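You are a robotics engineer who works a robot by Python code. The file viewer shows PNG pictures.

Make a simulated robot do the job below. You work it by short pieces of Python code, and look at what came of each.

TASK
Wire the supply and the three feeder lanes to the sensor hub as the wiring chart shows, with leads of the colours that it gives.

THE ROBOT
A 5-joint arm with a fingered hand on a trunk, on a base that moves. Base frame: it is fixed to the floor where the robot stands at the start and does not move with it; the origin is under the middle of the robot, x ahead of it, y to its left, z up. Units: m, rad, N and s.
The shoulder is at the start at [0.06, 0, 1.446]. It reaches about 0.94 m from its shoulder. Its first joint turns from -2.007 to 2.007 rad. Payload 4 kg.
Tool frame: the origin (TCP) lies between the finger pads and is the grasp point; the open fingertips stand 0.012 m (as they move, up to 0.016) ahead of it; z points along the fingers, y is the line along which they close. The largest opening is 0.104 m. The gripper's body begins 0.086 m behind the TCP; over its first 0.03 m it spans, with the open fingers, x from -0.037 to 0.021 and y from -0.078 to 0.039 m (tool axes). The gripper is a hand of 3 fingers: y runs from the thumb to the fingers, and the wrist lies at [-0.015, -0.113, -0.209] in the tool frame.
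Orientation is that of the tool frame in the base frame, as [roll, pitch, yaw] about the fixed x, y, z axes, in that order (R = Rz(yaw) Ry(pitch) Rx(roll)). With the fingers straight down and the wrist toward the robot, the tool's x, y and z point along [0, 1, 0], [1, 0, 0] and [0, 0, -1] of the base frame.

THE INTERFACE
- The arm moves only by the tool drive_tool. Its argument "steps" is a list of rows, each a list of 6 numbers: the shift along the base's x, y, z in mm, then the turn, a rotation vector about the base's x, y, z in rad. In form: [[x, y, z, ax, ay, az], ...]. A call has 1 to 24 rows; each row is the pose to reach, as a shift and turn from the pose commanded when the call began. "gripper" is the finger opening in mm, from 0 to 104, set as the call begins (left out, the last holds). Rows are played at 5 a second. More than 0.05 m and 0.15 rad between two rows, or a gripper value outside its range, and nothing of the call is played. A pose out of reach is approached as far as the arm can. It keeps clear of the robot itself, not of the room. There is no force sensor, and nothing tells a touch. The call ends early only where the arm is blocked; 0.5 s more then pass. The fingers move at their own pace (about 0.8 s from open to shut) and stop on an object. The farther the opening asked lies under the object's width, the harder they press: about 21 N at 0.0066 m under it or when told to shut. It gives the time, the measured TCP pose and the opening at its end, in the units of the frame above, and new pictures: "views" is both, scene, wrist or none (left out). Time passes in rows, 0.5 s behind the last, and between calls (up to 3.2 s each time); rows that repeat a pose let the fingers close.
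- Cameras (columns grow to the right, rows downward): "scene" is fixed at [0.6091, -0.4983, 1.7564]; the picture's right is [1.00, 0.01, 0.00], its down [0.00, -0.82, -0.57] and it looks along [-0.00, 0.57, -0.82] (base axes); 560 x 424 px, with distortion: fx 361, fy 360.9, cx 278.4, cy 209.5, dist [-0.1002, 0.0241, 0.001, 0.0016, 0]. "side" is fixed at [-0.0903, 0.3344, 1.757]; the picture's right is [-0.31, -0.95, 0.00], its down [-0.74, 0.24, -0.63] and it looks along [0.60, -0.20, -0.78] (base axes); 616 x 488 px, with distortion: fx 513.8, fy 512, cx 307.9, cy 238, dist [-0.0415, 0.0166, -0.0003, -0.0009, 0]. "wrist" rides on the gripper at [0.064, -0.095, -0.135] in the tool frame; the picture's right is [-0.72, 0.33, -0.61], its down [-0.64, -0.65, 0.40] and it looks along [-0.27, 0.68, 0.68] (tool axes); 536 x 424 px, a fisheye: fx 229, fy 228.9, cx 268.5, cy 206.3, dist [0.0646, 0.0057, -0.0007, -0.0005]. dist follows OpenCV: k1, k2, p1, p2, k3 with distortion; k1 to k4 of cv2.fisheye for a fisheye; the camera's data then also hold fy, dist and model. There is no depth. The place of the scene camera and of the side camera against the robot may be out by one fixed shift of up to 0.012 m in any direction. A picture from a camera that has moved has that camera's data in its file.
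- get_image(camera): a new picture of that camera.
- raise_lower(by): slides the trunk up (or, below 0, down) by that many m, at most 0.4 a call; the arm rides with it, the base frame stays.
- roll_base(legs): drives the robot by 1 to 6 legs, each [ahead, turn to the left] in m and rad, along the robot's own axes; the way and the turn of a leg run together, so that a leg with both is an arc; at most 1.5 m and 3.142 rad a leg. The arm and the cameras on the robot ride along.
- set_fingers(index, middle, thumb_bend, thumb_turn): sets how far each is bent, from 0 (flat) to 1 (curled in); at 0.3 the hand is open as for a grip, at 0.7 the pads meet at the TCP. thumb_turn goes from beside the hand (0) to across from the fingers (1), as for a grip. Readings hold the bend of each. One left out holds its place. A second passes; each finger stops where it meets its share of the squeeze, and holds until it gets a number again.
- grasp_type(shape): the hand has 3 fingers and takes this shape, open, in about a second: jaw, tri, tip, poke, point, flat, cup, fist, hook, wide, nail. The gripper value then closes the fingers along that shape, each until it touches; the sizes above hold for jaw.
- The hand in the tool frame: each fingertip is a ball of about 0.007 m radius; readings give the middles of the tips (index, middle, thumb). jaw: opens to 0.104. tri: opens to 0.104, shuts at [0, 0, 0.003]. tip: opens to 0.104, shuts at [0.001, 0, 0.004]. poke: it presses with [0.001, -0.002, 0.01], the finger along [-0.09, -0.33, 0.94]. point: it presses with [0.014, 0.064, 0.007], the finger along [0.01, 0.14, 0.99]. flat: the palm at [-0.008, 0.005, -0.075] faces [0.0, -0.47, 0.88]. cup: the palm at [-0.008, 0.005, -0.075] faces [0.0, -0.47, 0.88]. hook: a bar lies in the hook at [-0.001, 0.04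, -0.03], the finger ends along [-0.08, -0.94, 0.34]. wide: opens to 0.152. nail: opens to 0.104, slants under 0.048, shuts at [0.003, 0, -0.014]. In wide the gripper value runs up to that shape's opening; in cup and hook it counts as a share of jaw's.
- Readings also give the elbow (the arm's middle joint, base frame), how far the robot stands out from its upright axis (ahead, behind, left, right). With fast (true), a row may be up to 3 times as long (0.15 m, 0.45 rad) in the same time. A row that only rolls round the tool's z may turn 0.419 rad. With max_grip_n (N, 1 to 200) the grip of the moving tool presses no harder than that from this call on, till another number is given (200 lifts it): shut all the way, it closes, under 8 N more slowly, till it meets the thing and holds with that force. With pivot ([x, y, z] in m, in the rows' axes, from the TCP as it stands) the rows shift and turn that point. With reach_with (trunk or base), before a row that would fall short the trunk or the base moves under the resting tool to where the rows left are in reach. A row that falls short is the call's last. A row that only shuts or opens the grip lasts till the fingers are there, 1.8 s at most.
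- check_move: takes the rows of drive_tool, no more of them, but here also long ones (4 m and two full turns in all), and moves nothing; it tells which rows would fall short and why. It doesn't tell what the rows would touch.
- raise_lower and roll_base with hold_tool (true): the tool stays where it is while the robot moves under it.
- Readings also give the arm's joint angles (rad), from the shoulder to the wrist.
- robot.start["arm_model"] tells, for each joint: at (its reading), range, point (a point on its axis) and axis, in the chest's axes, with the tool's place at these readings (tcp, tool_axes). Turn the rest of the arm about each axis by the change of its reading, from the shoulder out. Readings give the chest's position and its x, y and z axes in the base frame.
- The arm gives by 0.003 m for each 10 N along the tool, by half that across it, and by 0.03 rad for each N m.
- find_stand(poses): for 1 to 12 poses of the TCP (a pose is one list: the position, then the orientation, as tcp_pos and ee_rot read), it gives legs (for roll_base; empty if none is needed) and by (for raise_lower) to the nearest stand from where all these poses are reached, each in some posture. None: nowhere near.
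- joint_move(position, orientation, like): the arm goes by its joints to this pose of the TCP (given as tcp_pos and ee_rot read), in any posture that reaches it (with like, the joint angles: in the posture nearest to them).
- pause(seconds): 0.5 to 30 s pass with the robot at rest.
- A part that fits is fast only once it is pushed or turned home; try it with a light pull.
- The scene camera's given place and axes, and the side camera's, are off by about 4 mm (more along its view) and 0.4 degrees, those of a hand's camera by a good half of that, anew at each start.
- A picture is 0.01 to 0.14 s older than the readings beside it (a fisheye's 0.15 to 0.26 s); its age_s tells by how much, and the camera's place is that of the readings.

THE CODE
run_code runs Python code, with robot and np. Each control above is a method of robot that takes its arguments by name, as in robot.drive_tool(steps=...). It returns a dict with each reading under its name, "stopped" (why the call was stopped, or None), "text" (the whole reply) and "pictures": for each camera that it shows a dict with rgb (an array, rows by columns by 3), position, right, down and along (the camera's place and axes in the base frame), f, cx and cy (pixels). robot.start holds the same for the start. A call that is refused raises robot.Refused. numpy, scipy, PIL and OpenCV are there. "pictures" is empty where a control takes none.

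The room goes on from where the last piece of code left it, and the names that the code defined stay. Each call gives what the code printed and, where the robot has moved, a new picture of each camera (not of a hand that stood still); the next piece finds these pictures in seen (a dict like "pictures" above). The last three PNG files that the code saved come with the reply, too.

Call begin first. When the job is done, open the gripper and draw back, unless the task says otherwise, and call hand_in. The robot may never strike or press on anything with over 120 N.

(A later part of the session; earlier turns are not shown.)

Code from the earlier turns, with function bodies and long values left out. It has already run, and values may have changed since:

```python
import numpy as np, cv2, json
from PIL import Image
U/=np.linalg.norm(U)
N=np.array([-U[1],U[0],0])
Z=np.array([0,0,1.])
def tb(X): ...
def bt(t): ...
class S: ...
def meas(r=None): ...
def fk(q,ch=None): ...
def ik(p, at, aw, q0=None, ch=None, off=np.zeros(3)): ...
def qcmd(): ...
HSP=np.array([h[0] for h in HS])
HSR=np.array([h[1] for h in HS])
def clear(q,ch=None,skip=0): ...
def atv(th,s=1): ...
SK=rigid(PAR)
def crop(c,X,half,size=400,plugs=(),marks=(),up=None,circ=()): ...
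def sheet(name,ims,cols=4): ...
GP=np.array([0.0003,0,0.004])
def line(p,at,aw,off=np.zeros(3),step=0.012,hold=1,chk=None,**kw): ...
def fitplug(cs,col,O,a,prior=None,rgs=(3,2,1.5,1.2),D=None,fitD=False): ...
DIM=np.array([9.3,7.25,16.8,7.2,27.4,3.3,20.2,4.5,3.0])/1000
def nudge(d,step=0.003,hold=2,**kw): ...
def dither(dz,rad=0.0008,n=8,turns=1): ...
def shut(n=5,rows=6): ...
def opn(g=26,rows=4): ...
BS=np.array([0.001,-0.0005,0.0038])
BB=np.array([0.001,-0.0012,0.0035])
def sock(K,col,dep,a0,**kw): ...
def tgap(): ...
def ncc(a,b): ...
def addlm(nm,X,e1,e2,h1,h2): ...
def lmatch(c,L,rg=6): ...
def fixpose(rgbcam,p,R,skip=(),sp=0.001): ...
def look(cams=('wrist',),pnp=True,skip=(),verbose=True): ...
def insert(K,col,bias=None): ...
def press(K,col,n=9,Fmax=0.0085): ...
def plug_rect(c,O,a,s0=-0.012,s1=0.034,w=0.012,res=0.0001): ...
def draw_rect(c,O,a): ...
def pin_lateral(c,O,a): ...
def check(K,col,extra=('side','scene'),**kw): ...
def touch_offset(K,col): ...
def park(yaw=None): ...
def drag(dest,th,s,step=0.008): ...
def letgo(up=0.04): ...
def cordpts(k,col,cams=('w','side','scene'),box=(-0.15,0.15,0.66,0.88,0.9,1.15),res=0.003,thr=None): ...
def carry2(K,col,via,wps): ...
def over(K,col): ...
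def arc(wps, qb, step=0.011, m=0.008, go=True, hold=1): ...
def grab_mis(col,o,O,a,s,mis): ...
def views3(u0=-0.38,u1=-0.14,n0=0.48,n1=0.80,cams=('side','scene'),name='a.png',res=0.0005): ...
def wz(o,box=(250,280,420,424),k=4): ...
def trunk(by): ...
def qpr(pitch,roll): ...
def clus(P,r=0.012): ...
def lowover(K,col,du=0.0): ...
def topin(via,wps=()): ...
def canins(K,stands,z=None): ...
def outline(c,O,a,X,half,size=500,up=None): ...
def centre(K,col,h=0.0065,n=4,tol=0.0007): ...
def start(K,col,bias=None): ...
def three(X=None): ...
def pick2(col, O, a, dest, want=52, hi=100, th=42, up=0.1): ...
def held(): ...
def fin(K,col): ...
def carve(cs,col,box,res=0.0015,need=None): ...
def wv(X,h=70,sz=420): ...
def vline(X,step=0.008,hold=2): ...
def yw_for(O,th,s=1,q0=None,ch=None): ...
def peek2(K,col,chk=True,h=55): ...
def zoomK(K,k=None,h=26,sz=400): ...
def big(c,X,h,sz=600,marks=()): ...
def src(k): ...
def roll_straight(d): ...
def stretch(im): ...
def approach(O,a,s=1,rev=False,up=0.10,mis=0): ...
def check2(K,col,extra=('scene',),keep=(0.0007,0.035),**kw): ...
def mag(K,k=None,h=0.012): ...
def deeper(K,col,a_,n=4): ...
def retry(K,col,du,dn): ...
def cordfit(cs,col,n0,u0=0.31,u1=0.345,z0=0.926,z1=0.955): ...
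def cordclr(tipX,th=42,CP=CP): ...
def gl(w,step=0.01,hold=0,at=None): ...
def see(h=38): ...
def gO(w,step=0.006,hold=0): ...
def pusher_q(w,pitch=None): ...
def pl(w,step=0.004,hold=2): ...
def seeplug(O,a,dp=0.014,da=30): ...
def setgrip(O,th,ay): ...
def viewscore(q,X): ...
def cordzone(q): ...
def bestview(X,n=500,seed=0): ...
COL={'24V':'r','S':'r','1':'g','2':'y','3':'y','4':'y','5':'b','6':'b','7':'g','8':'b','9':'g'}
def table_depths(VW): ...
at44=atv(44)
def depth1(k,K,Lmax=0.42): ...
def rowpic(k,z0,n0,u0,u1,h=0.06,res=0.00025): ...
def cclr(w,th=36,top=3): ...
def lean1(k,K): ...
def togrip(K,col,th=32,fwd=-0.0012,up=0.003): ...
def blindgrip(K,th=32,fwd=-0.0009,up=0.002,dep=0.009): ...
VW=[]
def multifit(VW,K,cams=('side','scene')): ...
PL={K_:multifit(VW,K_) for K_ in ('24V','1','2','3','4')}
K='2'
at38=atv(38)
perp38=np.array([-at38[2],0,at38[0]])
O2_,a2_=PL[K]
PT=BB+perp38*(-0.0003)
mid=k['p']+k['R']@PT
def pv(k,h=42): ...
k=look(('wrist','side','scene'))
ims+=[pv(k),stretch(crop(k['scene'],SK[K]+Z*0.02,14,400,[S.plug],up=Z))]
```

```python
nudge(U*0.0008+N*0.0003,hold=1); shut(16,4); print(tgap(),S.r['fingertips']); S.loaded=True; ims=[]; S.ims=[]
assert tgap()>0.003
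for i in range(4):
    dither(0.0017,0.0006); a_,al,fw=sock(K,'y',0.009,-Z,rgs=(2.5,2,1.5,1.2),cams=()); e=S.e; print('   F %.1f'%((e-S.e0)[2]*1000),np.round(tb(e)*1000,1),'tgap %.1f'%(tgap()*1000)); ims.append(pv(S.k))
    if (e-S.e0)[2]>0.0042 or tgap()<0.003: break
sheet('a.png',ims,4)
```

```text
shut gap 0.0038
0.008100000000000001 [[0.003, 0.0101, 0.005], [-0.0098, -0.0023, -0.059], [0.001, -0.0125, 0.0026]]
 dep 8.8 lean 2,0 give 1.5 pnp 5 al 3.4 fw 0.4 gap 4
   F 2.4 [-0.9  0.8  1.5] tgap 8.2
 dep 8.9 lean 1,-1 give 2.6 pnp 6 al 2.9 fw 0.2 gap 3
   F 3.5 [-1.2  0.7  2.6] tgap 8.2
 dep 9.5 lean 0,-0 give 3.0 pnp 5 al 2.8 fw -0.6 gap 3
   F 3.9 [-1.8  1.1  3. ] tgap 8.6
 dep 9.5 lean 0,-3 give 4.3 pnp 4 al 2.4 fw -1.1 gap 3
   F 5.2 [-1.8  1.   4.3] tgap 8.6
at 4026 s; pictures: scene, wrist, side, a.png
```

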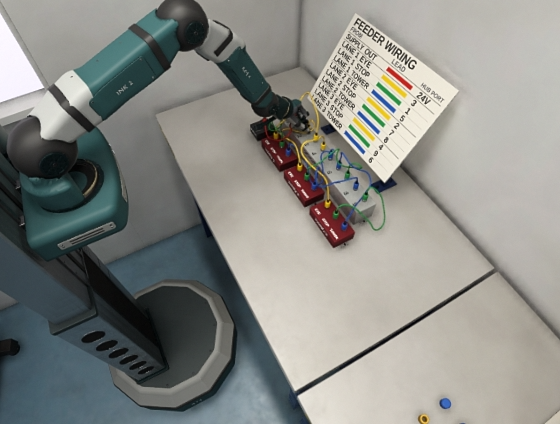

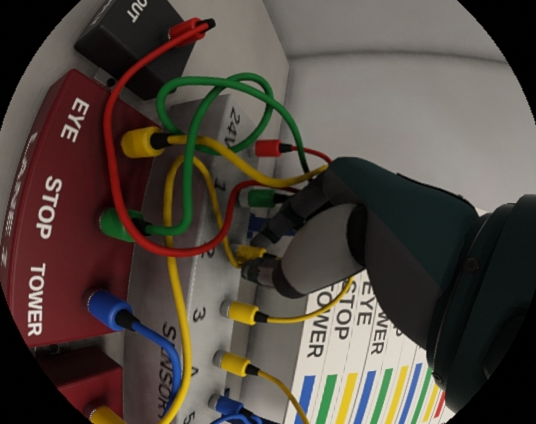

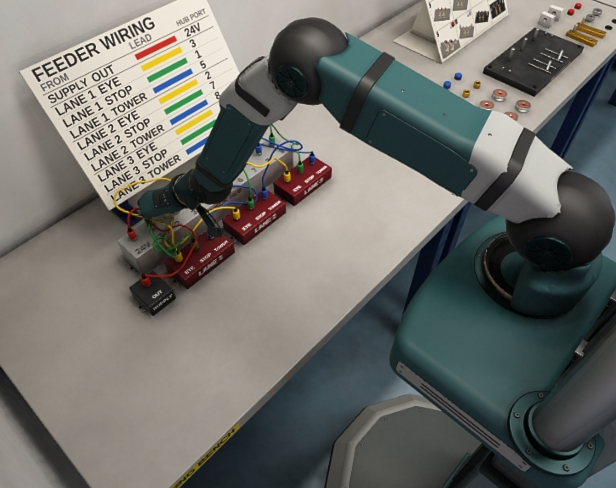

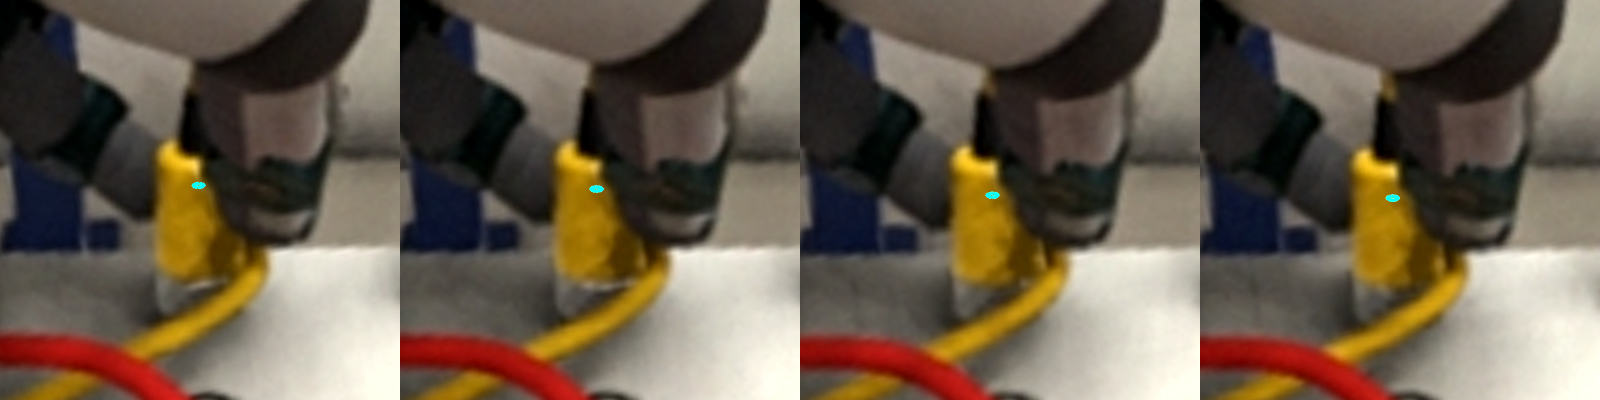

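```python
dither(0.0008,0.0006); a_,al,fw=sock(K,'y',0.0095,-Z,rgs=(2.5,2,1.5,1.2),cams=()); S.loaded=False
nudge(Z*0.004,hold=0); opn(19,3); nudge(Z*0.022,step=0.004,hold=2)
a_,al,fw=sock(K,'y',0.0095,-Z,rgs=(2.5,2,1.5,1.2),cams=()); k=S.k
print([lean1(k,K_) for K_ in ('24V','1','2','3','4')])
sheet('a.png',[stretch(crop(k['w'],SK[K_]+Z*0.016,30,400,up=Z)) for K_ in ('24V','1','2','3')],4); sheet('b.png',three((-0.03,0.78,0.98)),3)
```

```text
dep 10.0 lean 1,-1 give 4.7 pnp 4 al 2.5 fw -0.6 gap 3
 dep 10.8 lean -0,4 give -0.8 pnp 5 al 24.4 fw 1.7 gap 21
['24V: 10.3/-1°', '1: 8.1/-4°', '2: 10.3/-0°', '3: 9.4/-0°', '4: 10.0/+1°']
at 4034 s; pictures: scene, wrist, side, a.png, b.png
```

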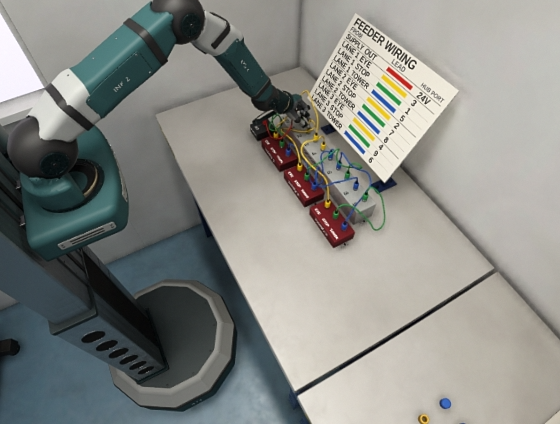

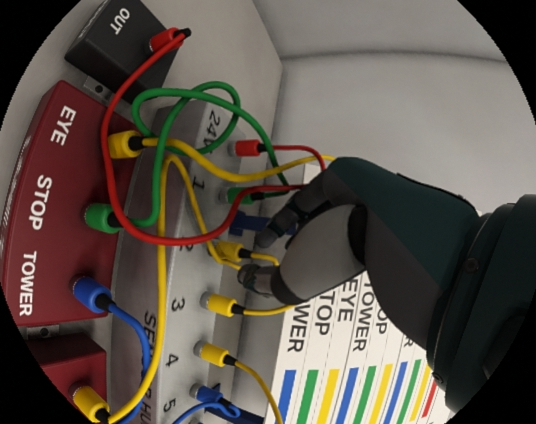

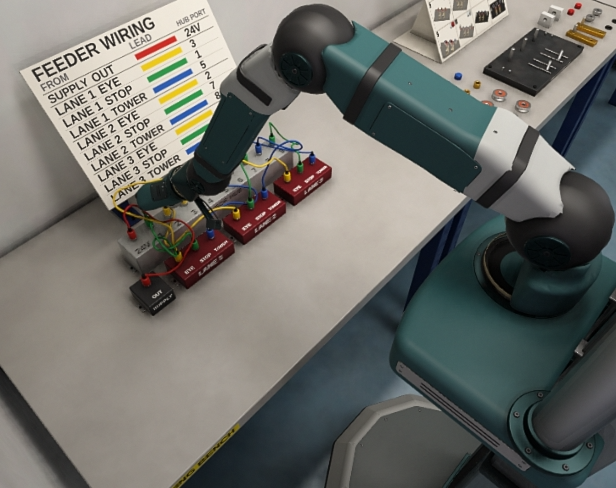

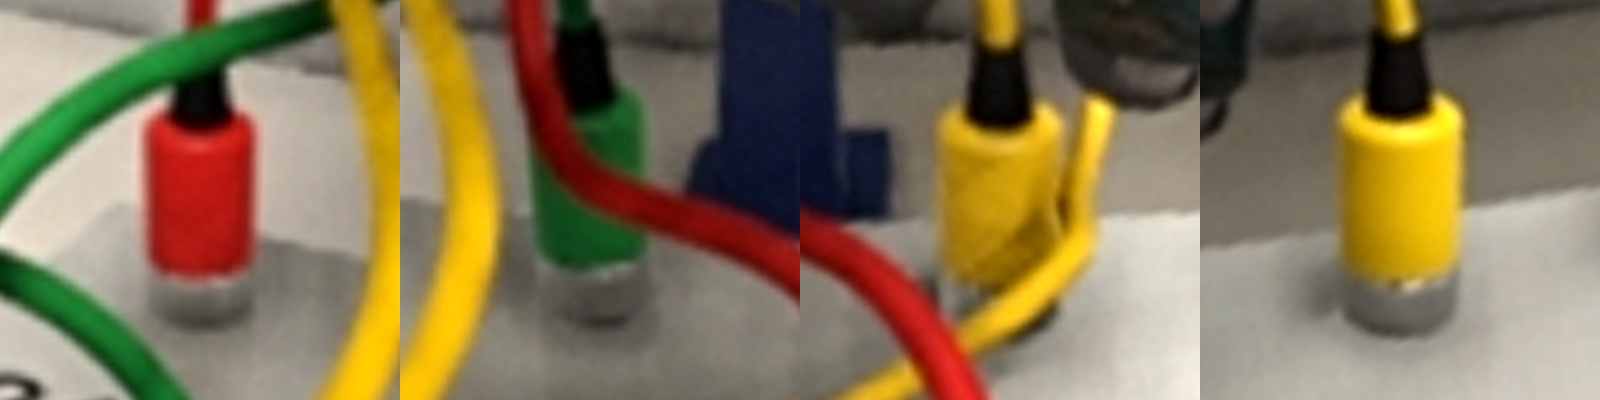

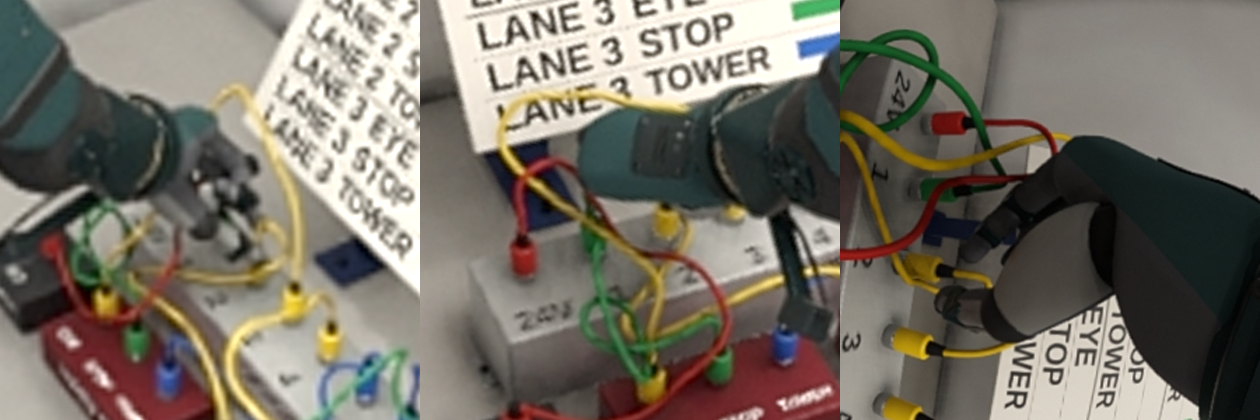

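```python
K='1'; S.K=K; O1_,a1_=PL[K]; S.plug=PL[K]; S.dep=0.0082
t=tb(S.pc+S.Rc@PT); line(bt([t[0]-0.002,0.792,0.998]),at38,-Z,PT,0.006,hold=0); line(bt([-0.022,0.795,1.002]),at38,-Z,PT,0.006,hold=0); line(bt([-0.044,0.798,1.0]),at38,-Z,PT,0.006,hold=1)
a1=three((-0.05,0.78,0.99)); opn(16,1)
line(O1_+Z*0.019,at38,-Z,PT,0.004,hold=3); k=look(('wrist','side','scene')); S.e=k['p']-S.pc
line(O1_+Z*0.015-S.e*[1,1,0],at38,-Z,PT,0.003,hold=3); k=look(('wrist','side','scene')); S.e=k['p']-S.pc; print('off',np.round(tb(k['p']+k['R']@PT-O1_)*1000,1))
mid=k['p']+k['R']@PT
sheet('a.png',[stretch(crop(k['w'],SK[K]+Z*0.025,42,520,P,up=Z,circ=c)) for P,c in (([],[]),([S.plug],[(mid,0.001)]))]+[stretch(crop(k['scene'],SK[K]+Z*0.025,14,520,[S.plug],up=Z,circ=[(mid,0.001)]))],3); sheet('b.png',a1+three((-0.05,0.78,0.99)),3)
```

```text
pnp 4 bad ['fh-40'] true-cmd [ 0.4 -0.2 -0.3]
pnp 3 bad [] true-cmd [-0.5 -1.  -0.3]
off [-0.9 -0.9 14.7]
at 4044 s; pictures: scene, wrist, side, a.png, b.png
```

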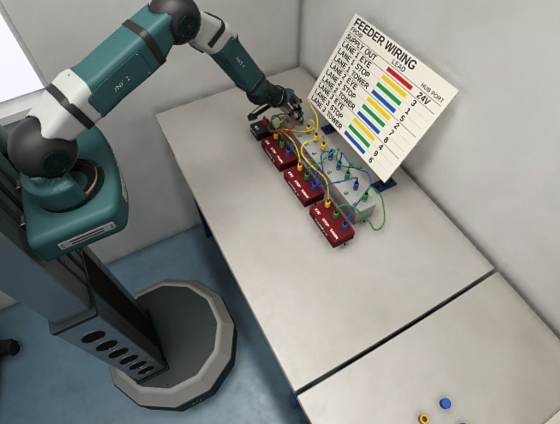

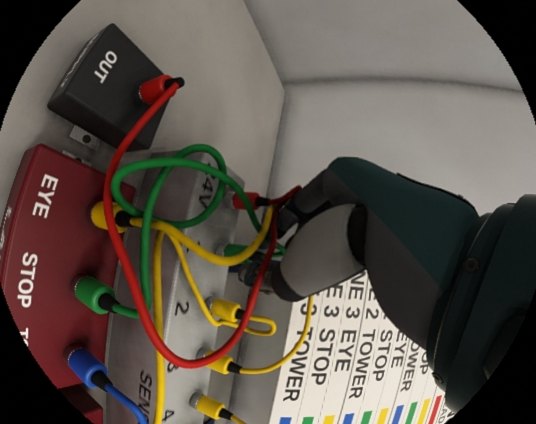

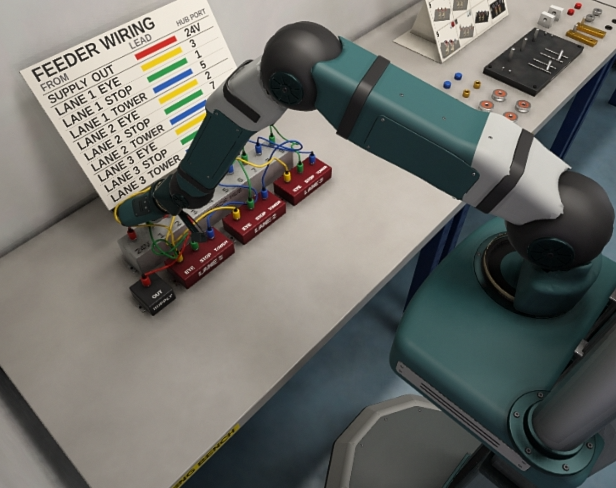

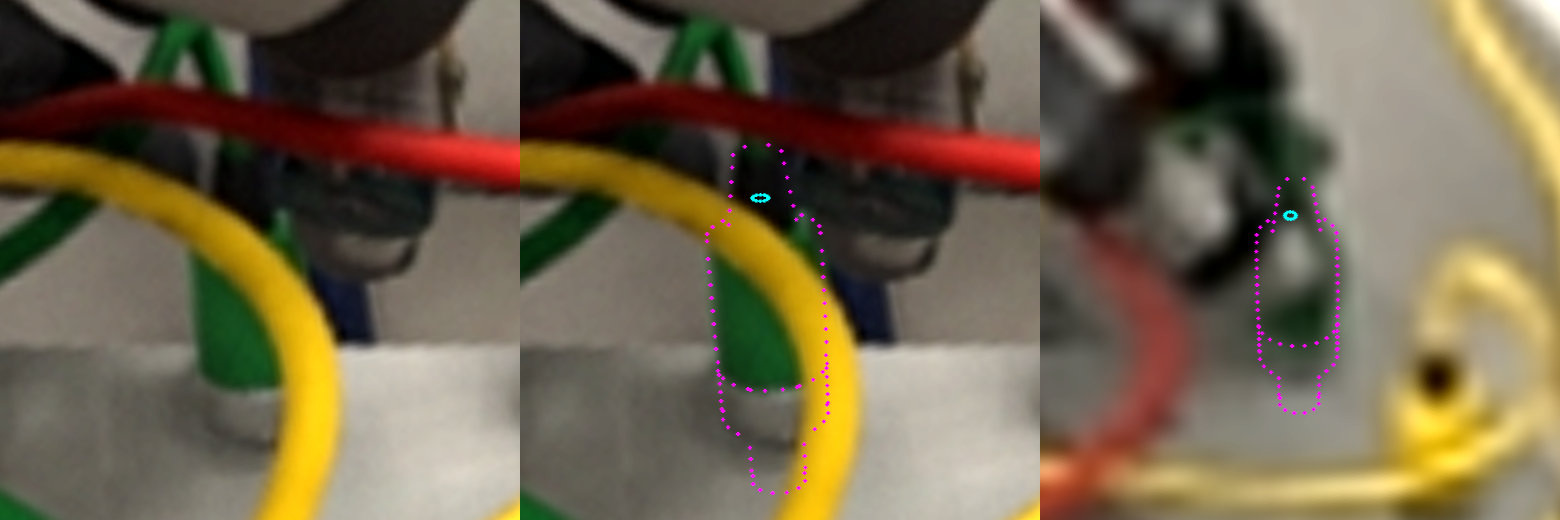

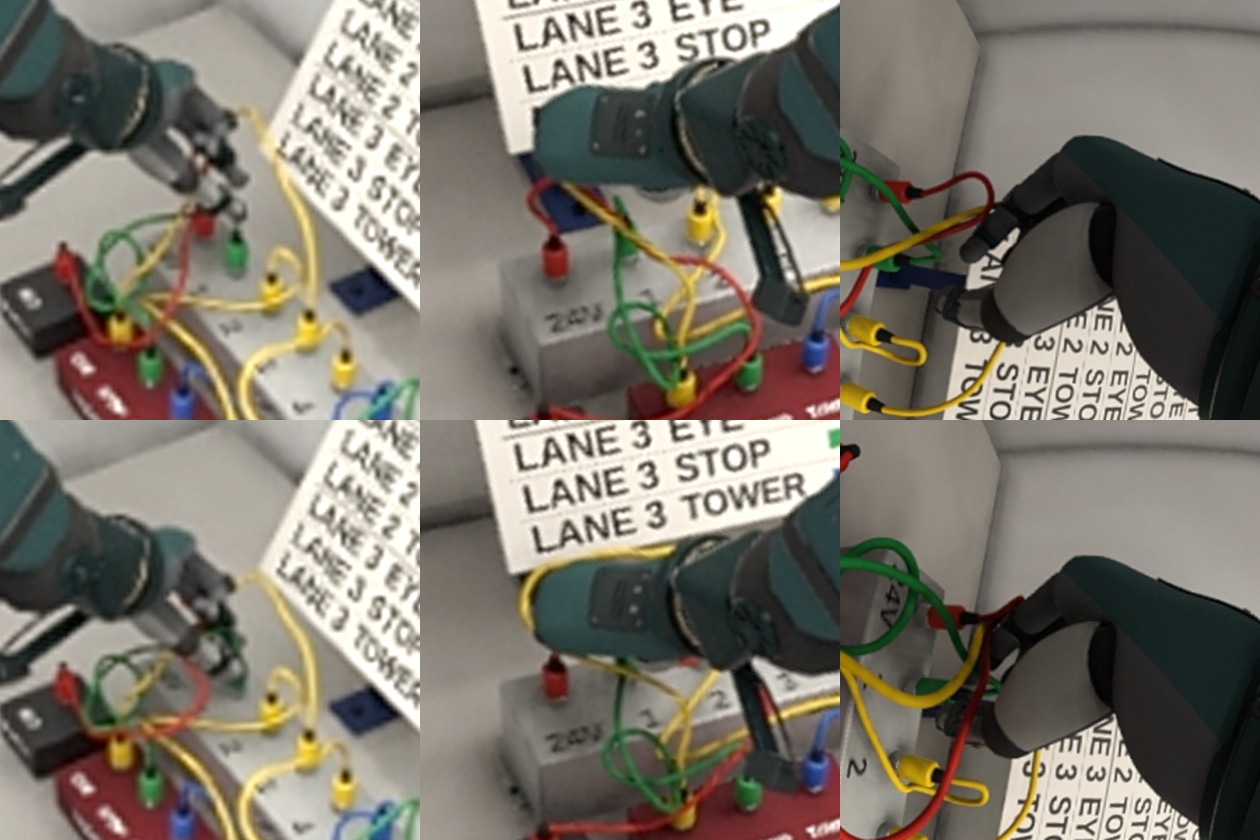

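```python
nudge(U*0.0008+N*0.0007,hold=0); nudge(-Z*0.0118,step=0.003,hold=3); k=look(('wrist','side','scene')); S.e=k['p']-S.pc; print('off',np.round(tb(k['p']+k['R']@PT-O1_)*1000,1)); ims=[pv(k),stretch(crop(k['scene'],SK[K]+Z*0.02,14,400,[S.plug],up=Z,circ=[(k['p']+k['R']@PT,0.001)]))]
S.e0=S.e.copy(); shut(8,4); print(tgap(),S.r['fingertips']); k=look(('wrist','side','scene')); ims+=[pv(k),stretch(crop(k['scene'],SK[K]+Z*0.02,14,400,[S.plug],up=Z))]; sheet('a.png',ims,4); sheet('b.png',three((-0.03,0.78,0.98)),3)
```

```text
pnp 3 bad [] true-cmd [-2.7 -1.   3.1]
off [-2.4 -0.2  6.3]
shut gap 0.0052
0.007999999999999998 [[0.0011, 0.0101, 0.004], [-0.0089, -0.0034, -0.0559], [0.0003, -0.0124, 0.0032]]
pnp 3 bad [] true-cmd [-0.7 -1.1  1.5]
at 4050 s; pictures: scene, wrist, side, a.png, b.png
```

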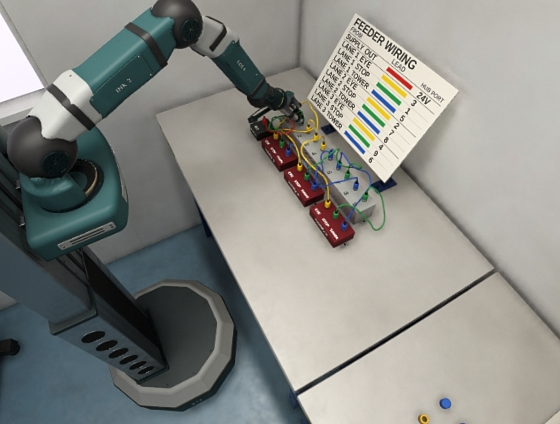

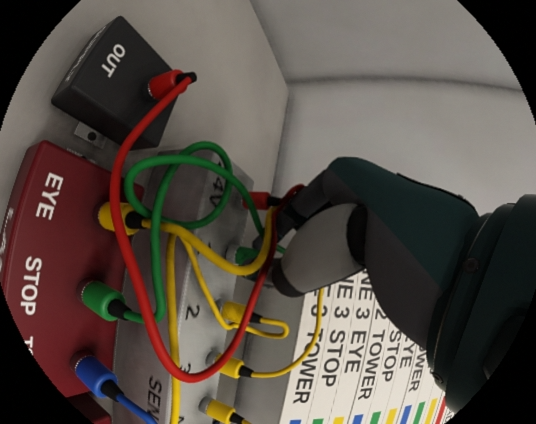

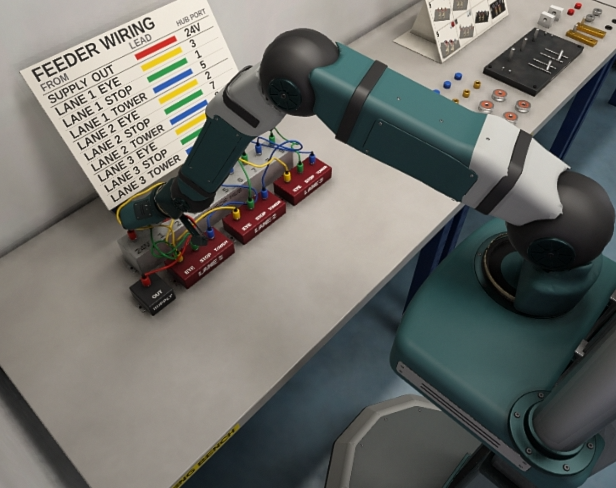

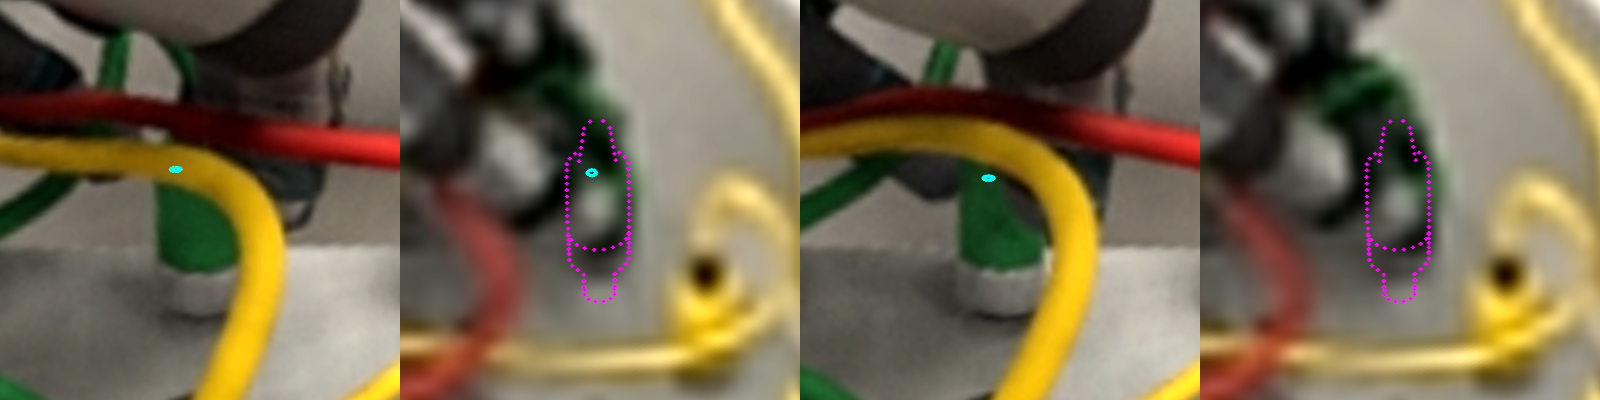

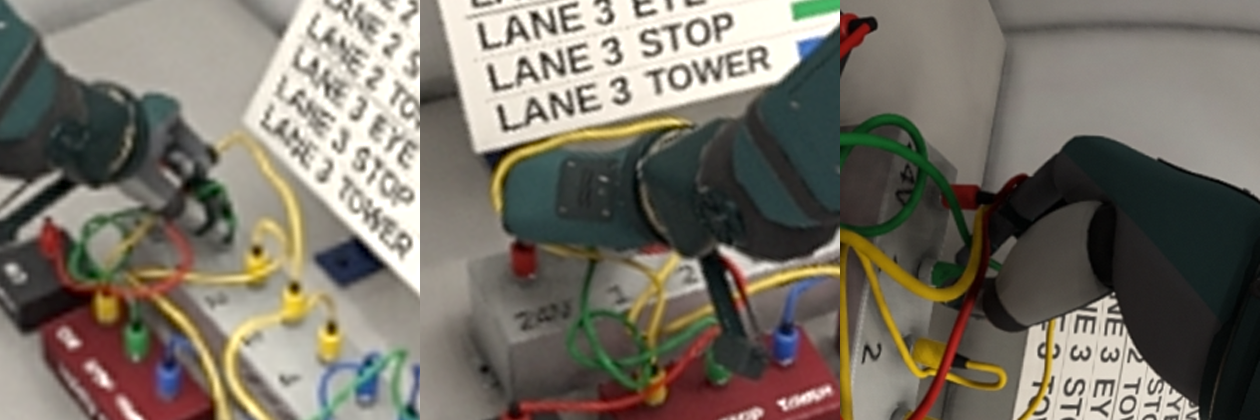

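```python
S.e0=bt([0,0,0])*0+U*-0.0005+N*-0.001+Z*-0.0003
nudge(U*0.0014+N*0.0002,hold=1); shut(16,4); print(tgap(),S.r['fingertips']); S.loaded=True; ims=[]; S.ims=[]
assert tgap()>0.003
for i in range(3):
    dither(0.0014,0.0006); a_,al,fw=sock(K,'g',0.009,-Z,rgs=(2.5,2,1.5,1.2),cams=()); e=S.e; print('   F %.1f'%((e-S.e0)[2]*1000),np.round(tb(e)*1000,1),'tgap %.1f'%(tgap()*1000)); ims.append(stretch(crop(S.k['w'],SK[K]+Z*0.014,30,400,[S.plug],up=Z)))
    if (e-S.e0)[2]>0.005 or tgap()<0.003: break
sheet('a.png',ims+[stretch(crop(S.k['w'],SK['24V']+Z*0.014,30,400,up=Z))],4)
```

```text
shut gap 0.0044
0.006400000000000001 [[0.0018, 0.0104, 0.0043], [-0.0084, -0.0033, -0.0593], [0.0006, -0.0105, 0.0033]]
 dep 7.0 lean 3,0 give 2.7 pnp 3 al 2.8 fw 0.7 gap 4
   F 3.0 [-1.7 -0.8  2.7] tgap 6.4
 dep 7.2 lean 3,1 give 3.6 pnp 3 al 2.5 fw 0.8 gap 4
   F 3.9 [-1.7 -0.8  3.6] tgap 6.4
 dep 7.2 lean 3,0 give 4.8 pnp 3 al 2.2 fw 0.6 gap 4
   F 5.1 [-1.7 -1.1  4.8] tgap 6.0
at 4060 s; pictures: scene, wrist, side, a.png
```

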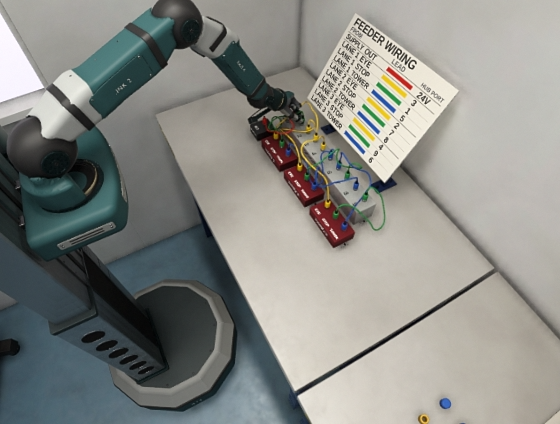

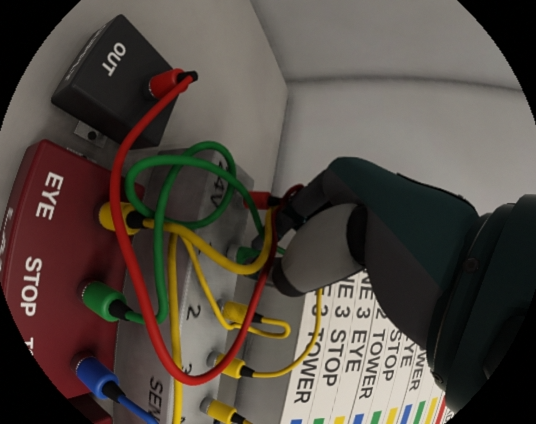

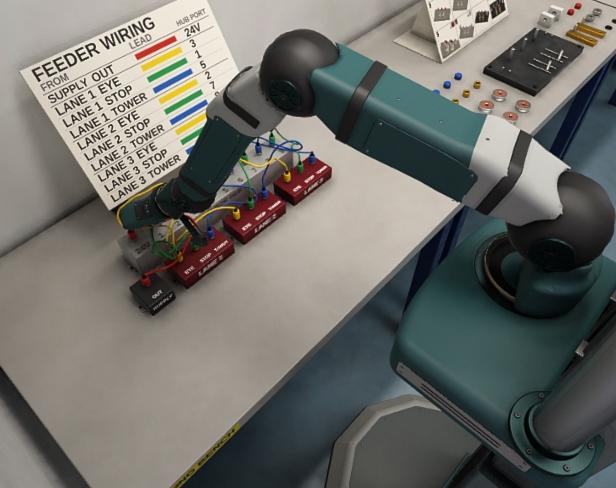

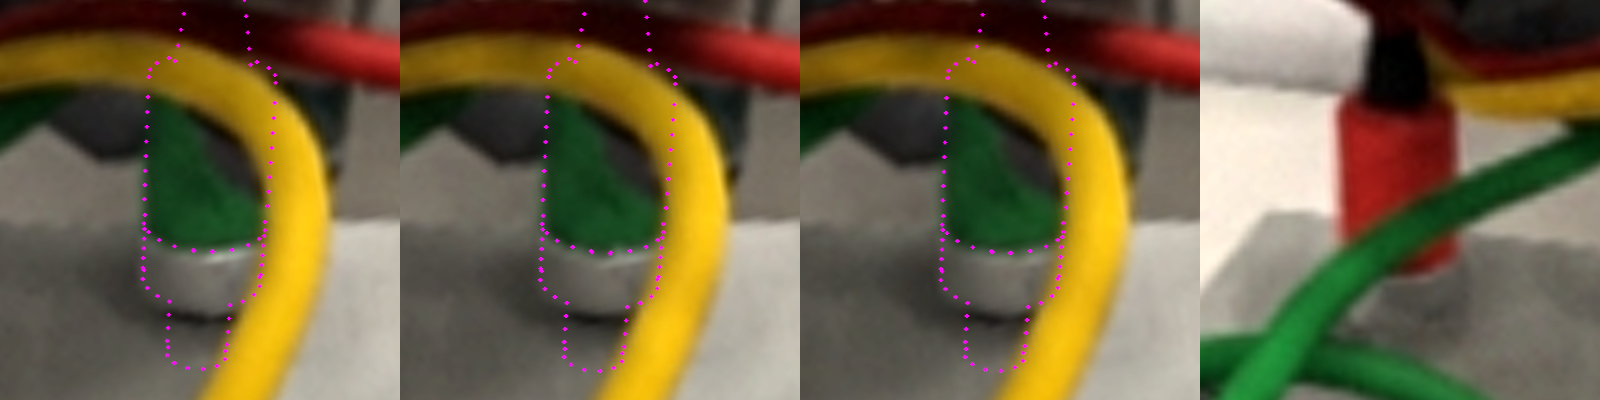

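```python
S.loaded=False; nudge(Z*0.0035,hold=0); opn(19,3); nudge(Z*0.02,step=0.004,hold=1)
line(bt([-0.042,0.797,1.0]),at38,-Z,PT,0.005,hold=0); line(bt([-0.02,0.79,1.004]),at38,-Z,PT,0.006,hold=1); a1=three((-0.04,0.78,0.99))
for w in [(0.02,0.768,1.012),(0.055,0.75,1.008)]: line(bt(w),at38,-Z,PT,0.007,hold=0)
S.K=None; VW=[]
for w in [(0.07,0.745,0.99),(0.11,0.73,0.985)]:
    line(bt(w),at44,-Z,GP,0.008,hold=3); VW.append(look(('wrist','side','scene'),verbose=False))
PL={K_:multifit(VW,K_) for K_ in ('24V','1','2','3','4')}
Image.fromarray(np.vstack([rowpic(k,0.9265,0.798,-0.12,0.12,h=0.075,res=0.00016) for k in VW])).save('a.png'); sheet('b.png',a1+three((-0.04,0.78,0.99)),3)
```

```text
24V dep 9.8 lean [-2.4 -1.9] O off [-0.9 -0.6 17.6] {'rms': 0.24, 'n': [46, 51, 59, 45], 'sd': array([0.1 , 0.12, 0.13])}
1 dep 8.8 lean [0.9 3.1] O off [ 0.1  1.6 18.6] {'rms': 0.25, 'n': [60, 59, 39, 62], 'sd': array([0.12, 0.16, 0.14])}
2 dep 9.5 lean [ 0.1 -2.7] O off [ 0.1 -0.4 17.8] {'rms': 0.32, 'n': [50, 51, 58, 54], 'sd': array([0.13, 0.12, 0.14])}
3 dep 9.4 lean [0.3 0. ] O off [ 0.2  0.5 18. ] {'rms': 0.27, 'n': [58, 58, 58, 57], 'sd': array([0.14, 0.1 , 0.12])}
4 dep 9.6 lean [ 0.3 -2. ] O off [ 0.2 -0.4 17.8] {'rms': 0.26, 'n': [53, 56, 34, 59], 'sd': array([0.17, 0.08, 0.13])}
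at 4076 s; pictures: scene, wrist, side, a.png, b.png
```

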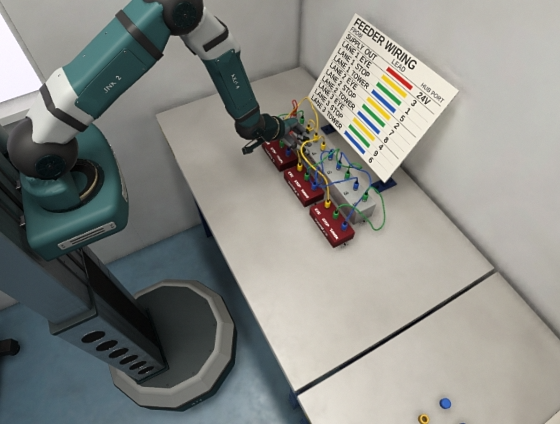

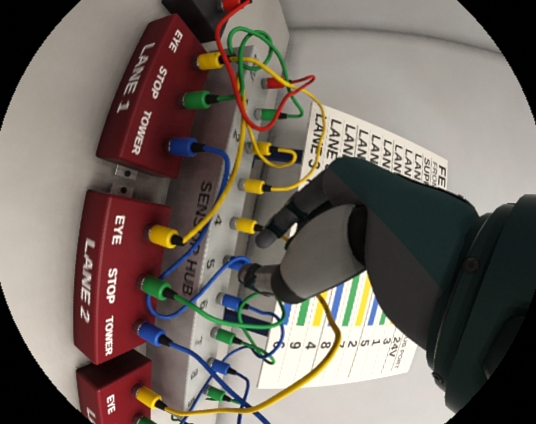

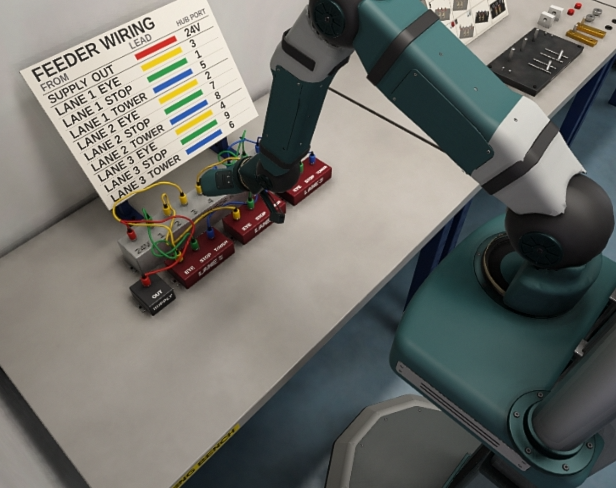

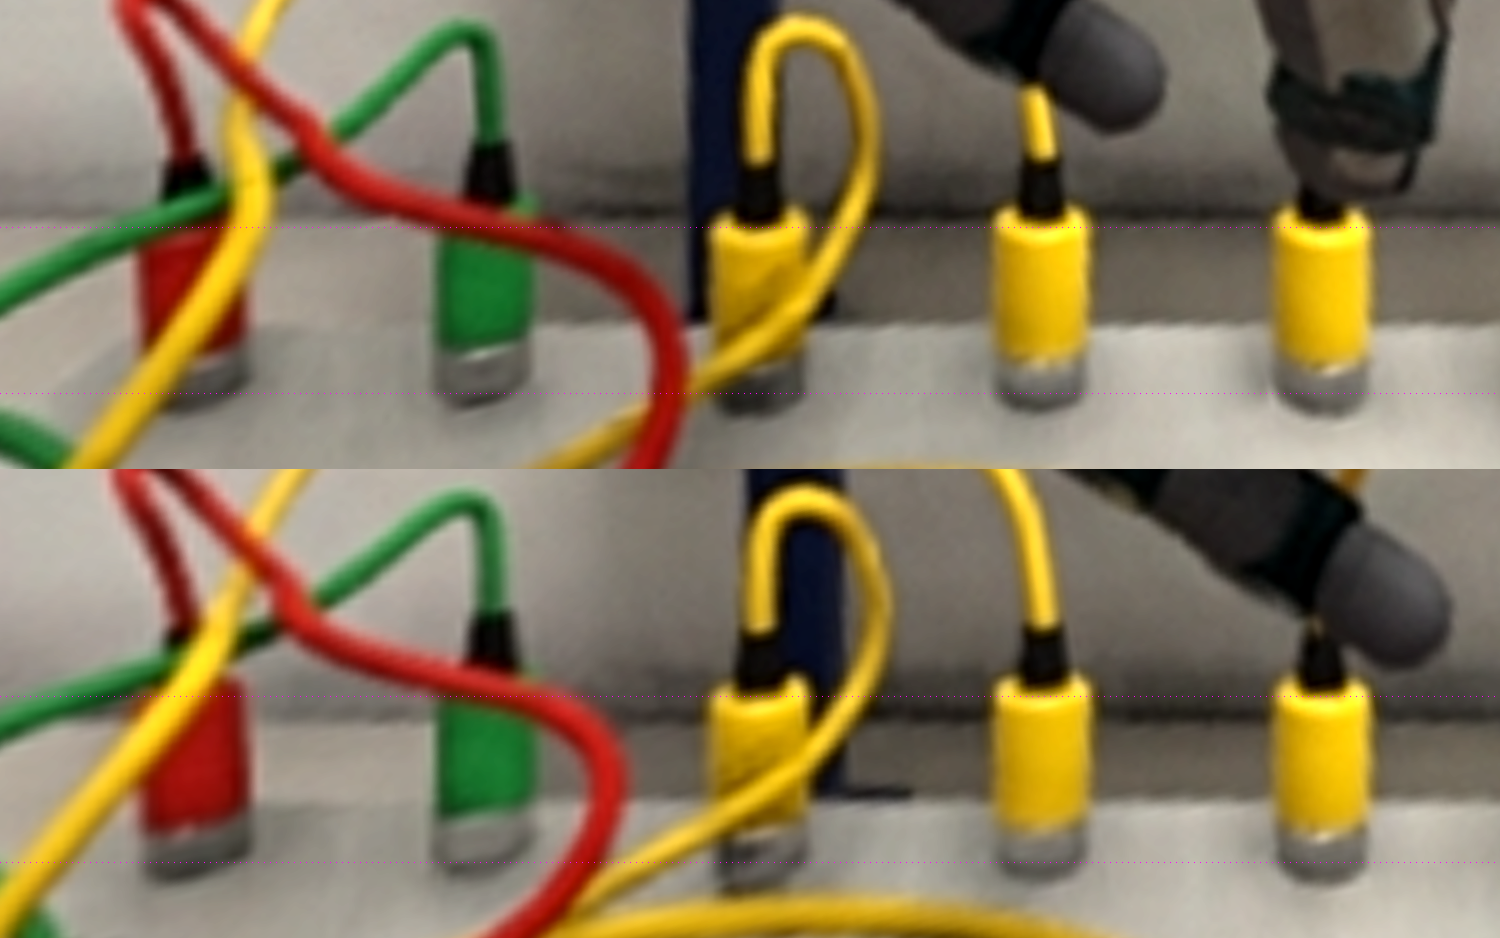

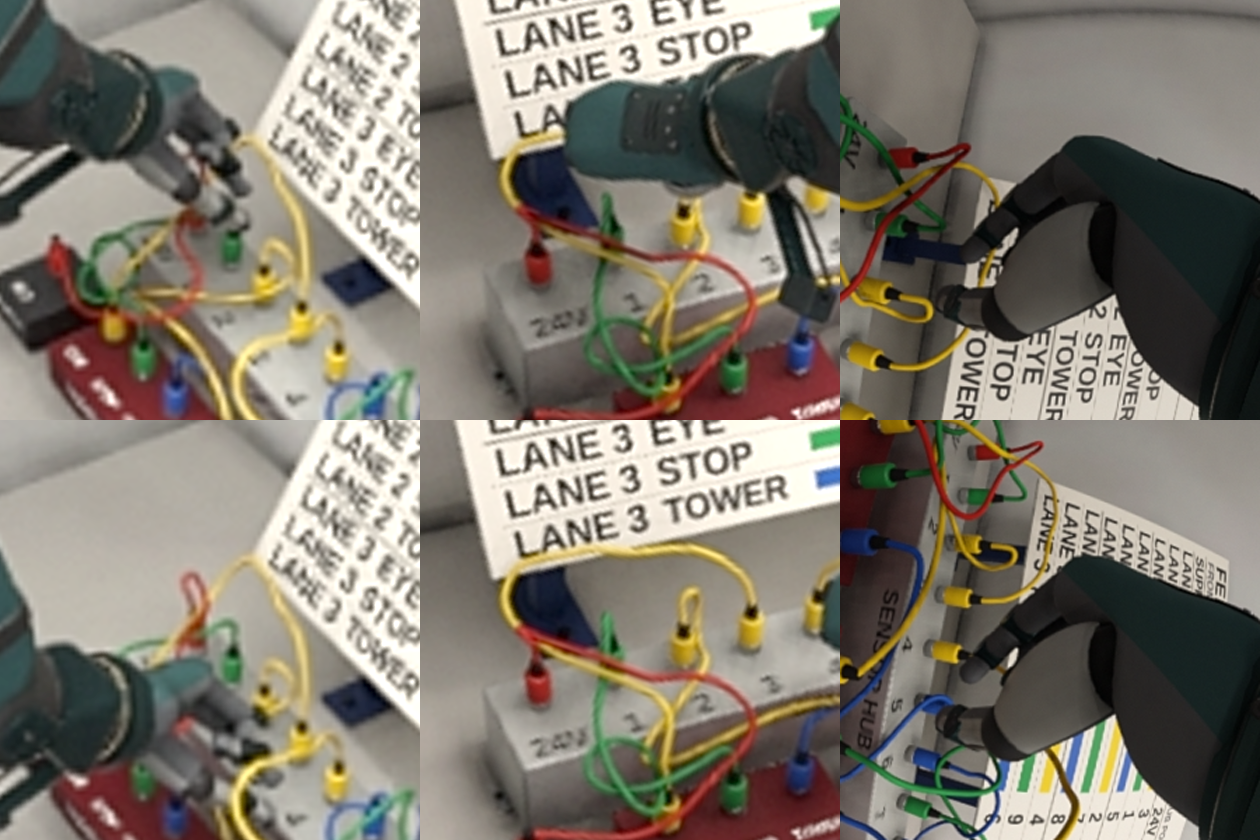

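```python
def nbclr(K,Kn,th,up,ch=None):
    q,e=ik(SK[K]+Z*(DIM[4]-0.0095+up),atv(th),-Z,qcmd(),ch,BB); p,R,_=fk(q,ch)
    pts=[]; 
    for a_,b_,ra,rb in [(0,2,0.008,0.010),(2,4,0.010,0.011),(4,9,0.011,0.02)]:
        for f in np.linspace(0,1,6): pts.append((p+R@(HSP[a_]*(1-f)+HSP[b_]*f-np.array([0,0.003,0])*(1 if a_==0 else 0)),ra*(1-f)+rb*f))
    pts.append((p+R@HSP[5],HSR[5]))
    best=9
    for X,r in pts:
        w=tb(X-SK[Kn]); w[2]-=np.clip(w[2],0,0.0345); best=min(best,np.linalg.norm(w)-0.0038-r)
    return round(best*1000,1),round(90-np.degrees(q[0])),clear(q)
for th in (38,32,26,20):
    print(th,[nbclr('1','24V',th,up) for up in (0.002,0.005)])
```

```text
38 [(np.float64(-1.9), 108, (-0.0009, 'plugs', 2)), (np.float64(0.1), 108, (0.0003, 'plugs', 1))]
32 [(np.float64(2.6), 108, (0.0003, 'plugs', 1)), (np.float64(4.3), 108, (0.0003, 'plugs', 1))]
26 [(np.float64(8.0), 107, (0.0003, 'plugs', 1)), (np.float64(9.4), 107, (0.0003, 'plugs', 1))]
20 [(np.float64(14.0), 107, (0.0003, 'plugs', 1)), (np.float64(15.1), 107, (0.0003, 'plugs', 1))]
at 4076 s; pictures: none, as the robot has not moved
```

```python
K='1'; S.K=K; O1_,a1_=PL[K]; S.plug=PL[K]; S.dep=0.0088; at28=atv(28); PT=BB+np.array([-at28[2],0,at28[0]])*(0.0)
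print([np.round(tb(k['p']-k['r']['tcp_pos'])*1000,1) for k in VW])
for w in [(0.07,0.745,0.995),(0.05,0.752,1.008)]: line(bt(w),at38,-Z,PT,0.008,hold=0)
line(bt([0.02,0.768,1.012]),atv(32),-Z,PT,0.008,hold=3); k=look(('wrist','side','scene')); eA=k['p']-S.pc
line(bt([-0.02,0.785,1.006]),at28,-Z,PT,0.007,hold=3); k=look(('wrist','side','scene')); eB=k['p']-S.pc
line(bt([-0.043,0.798,1.0]),at28,-Z,PT,0.006,hold=0); opn(17,1)
line(O1_+Z*0.016+U*0.0003-N*0.0003,at28,-Z,PT,0.004,hold=3); k=look(('wrist','side','scene')); S.e=k['p']-S.pc; print('off',np.round(tb(k['p']+k['R']@PT-O1_)*1000,1),'meas-cmd',np.round(tb(meas()[0]-S.pc)*1000,1))
mid=k['p']+k['R']@PT
sheet('a.png',[stretch(crop(k['w'],SK[K]+Z*0.025,42,520,P,up=Z,circ=c)) for P,c in (([],[]),([S.plug],[(mid,0.001)]))]+[stretch(crop(k['scene'],SK[K]+Z*0.025,14,520,[S.plug],up=Z,circ=[(mid,0.001)]))],3); sheet('b.png',three((-0.05,0.78,0.99)),3)
```

```text
[array([-1.4,  0.4,  0.9]), array([-0.9,  0.7,  0. ])]
pnp 13 bad [] true-cmd [-0.3  0.5  0.1]
pnp 8 bad [] true-cmd [-0.4 -0.6  0.3]
pnp 4 bad [] true-cmd [-0.3  0.7 -0.6]
off [ 0.   0.4 15.4] meas-cmd [-0.1  1.2  0.3]
at 4089 s; pictures: scene, wrist, side, a.png, b.png
```

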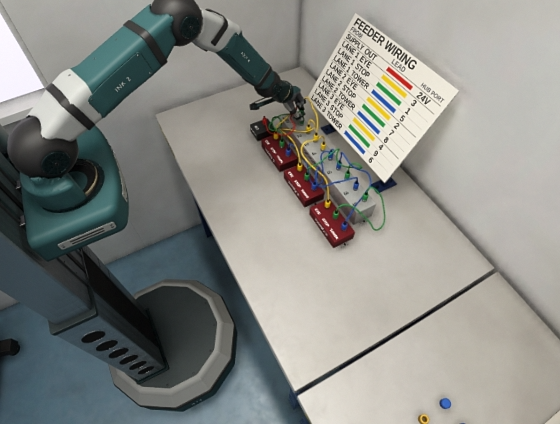

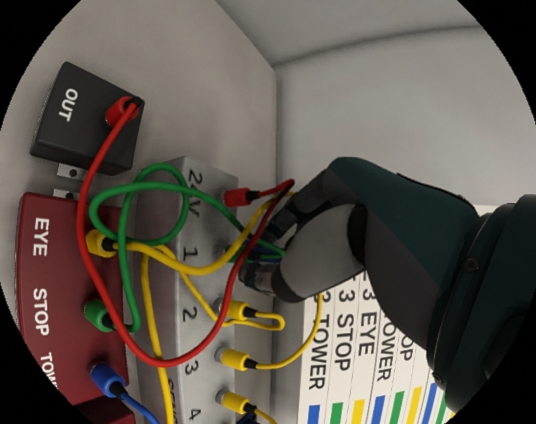

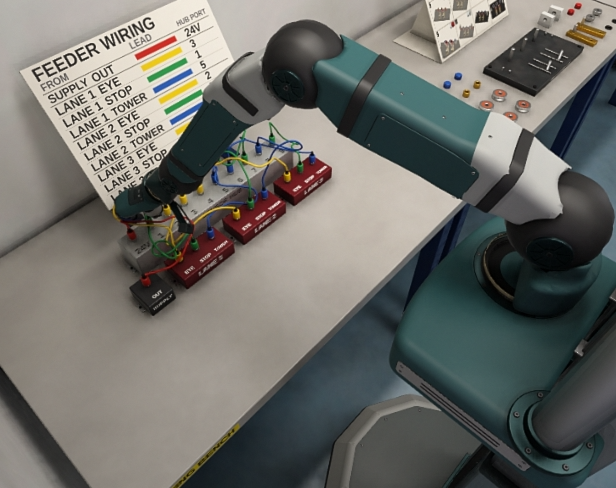

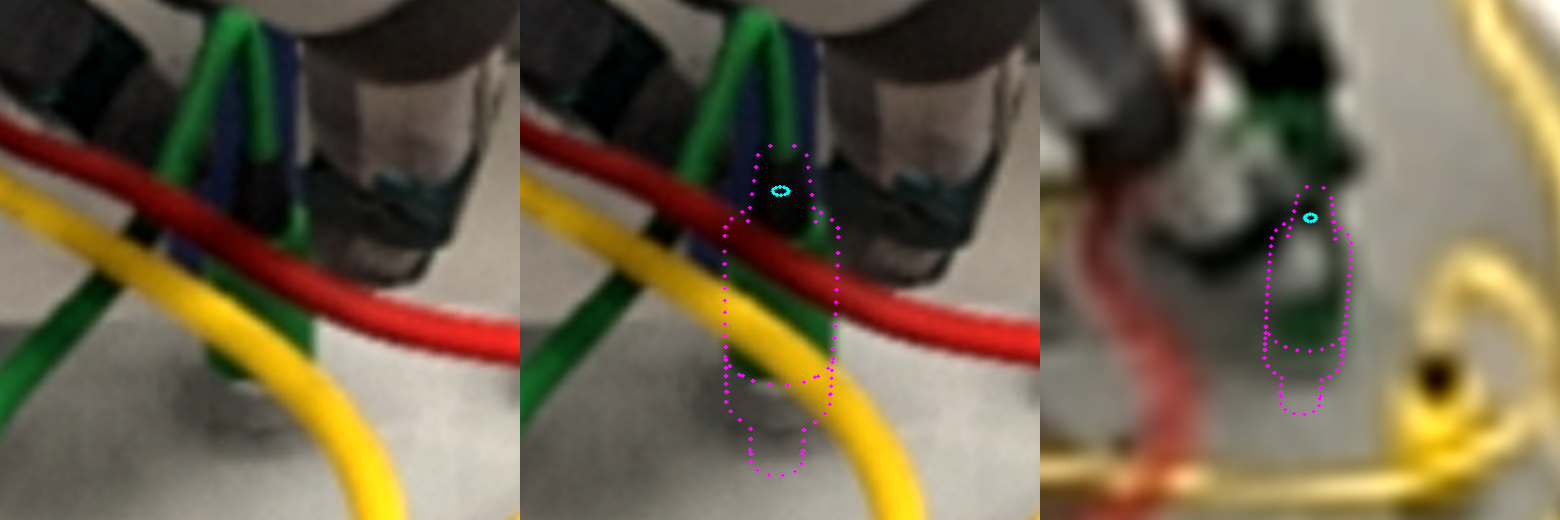

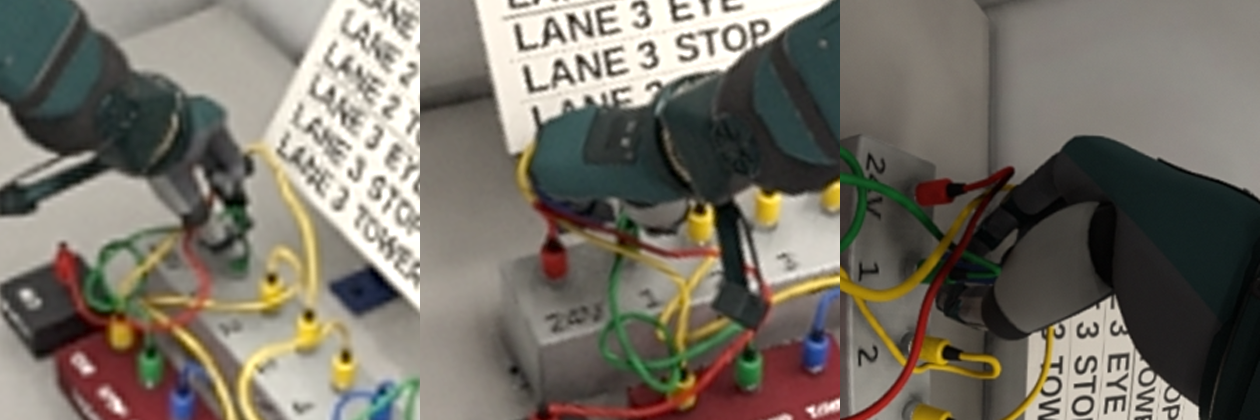

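```python
print(K, np.round(tb(O1_),4))
nudge(-Z*0.012,step=0.003,hold=3)
k=look(('wrist','side','scene'),pnp=False)
pt=k['p']+k['R']@PT
print('pinch-O',np.round(tb(pt-O1_)*1000,1),'meas-cmd',np.round(tb(meas()[0]-S.pc)*1000,1),'tgap',tgap())
from PIL import Image
im=crop(k['w'],SK[K]+Z*0.02,60,600,[],up=Z)
Image.fromarray(np.ascontiguousarray(stretch(im))).save('a.png')
```

```text
1 [-0.0434  0.8005  0.9451]
pinch-O [-0.8  0.2  4.2] meas-cmd [-1.6  0.7  0.3] tgap 0.0158
at 4091 s; pictures: scene, wrist, side, a.png
```

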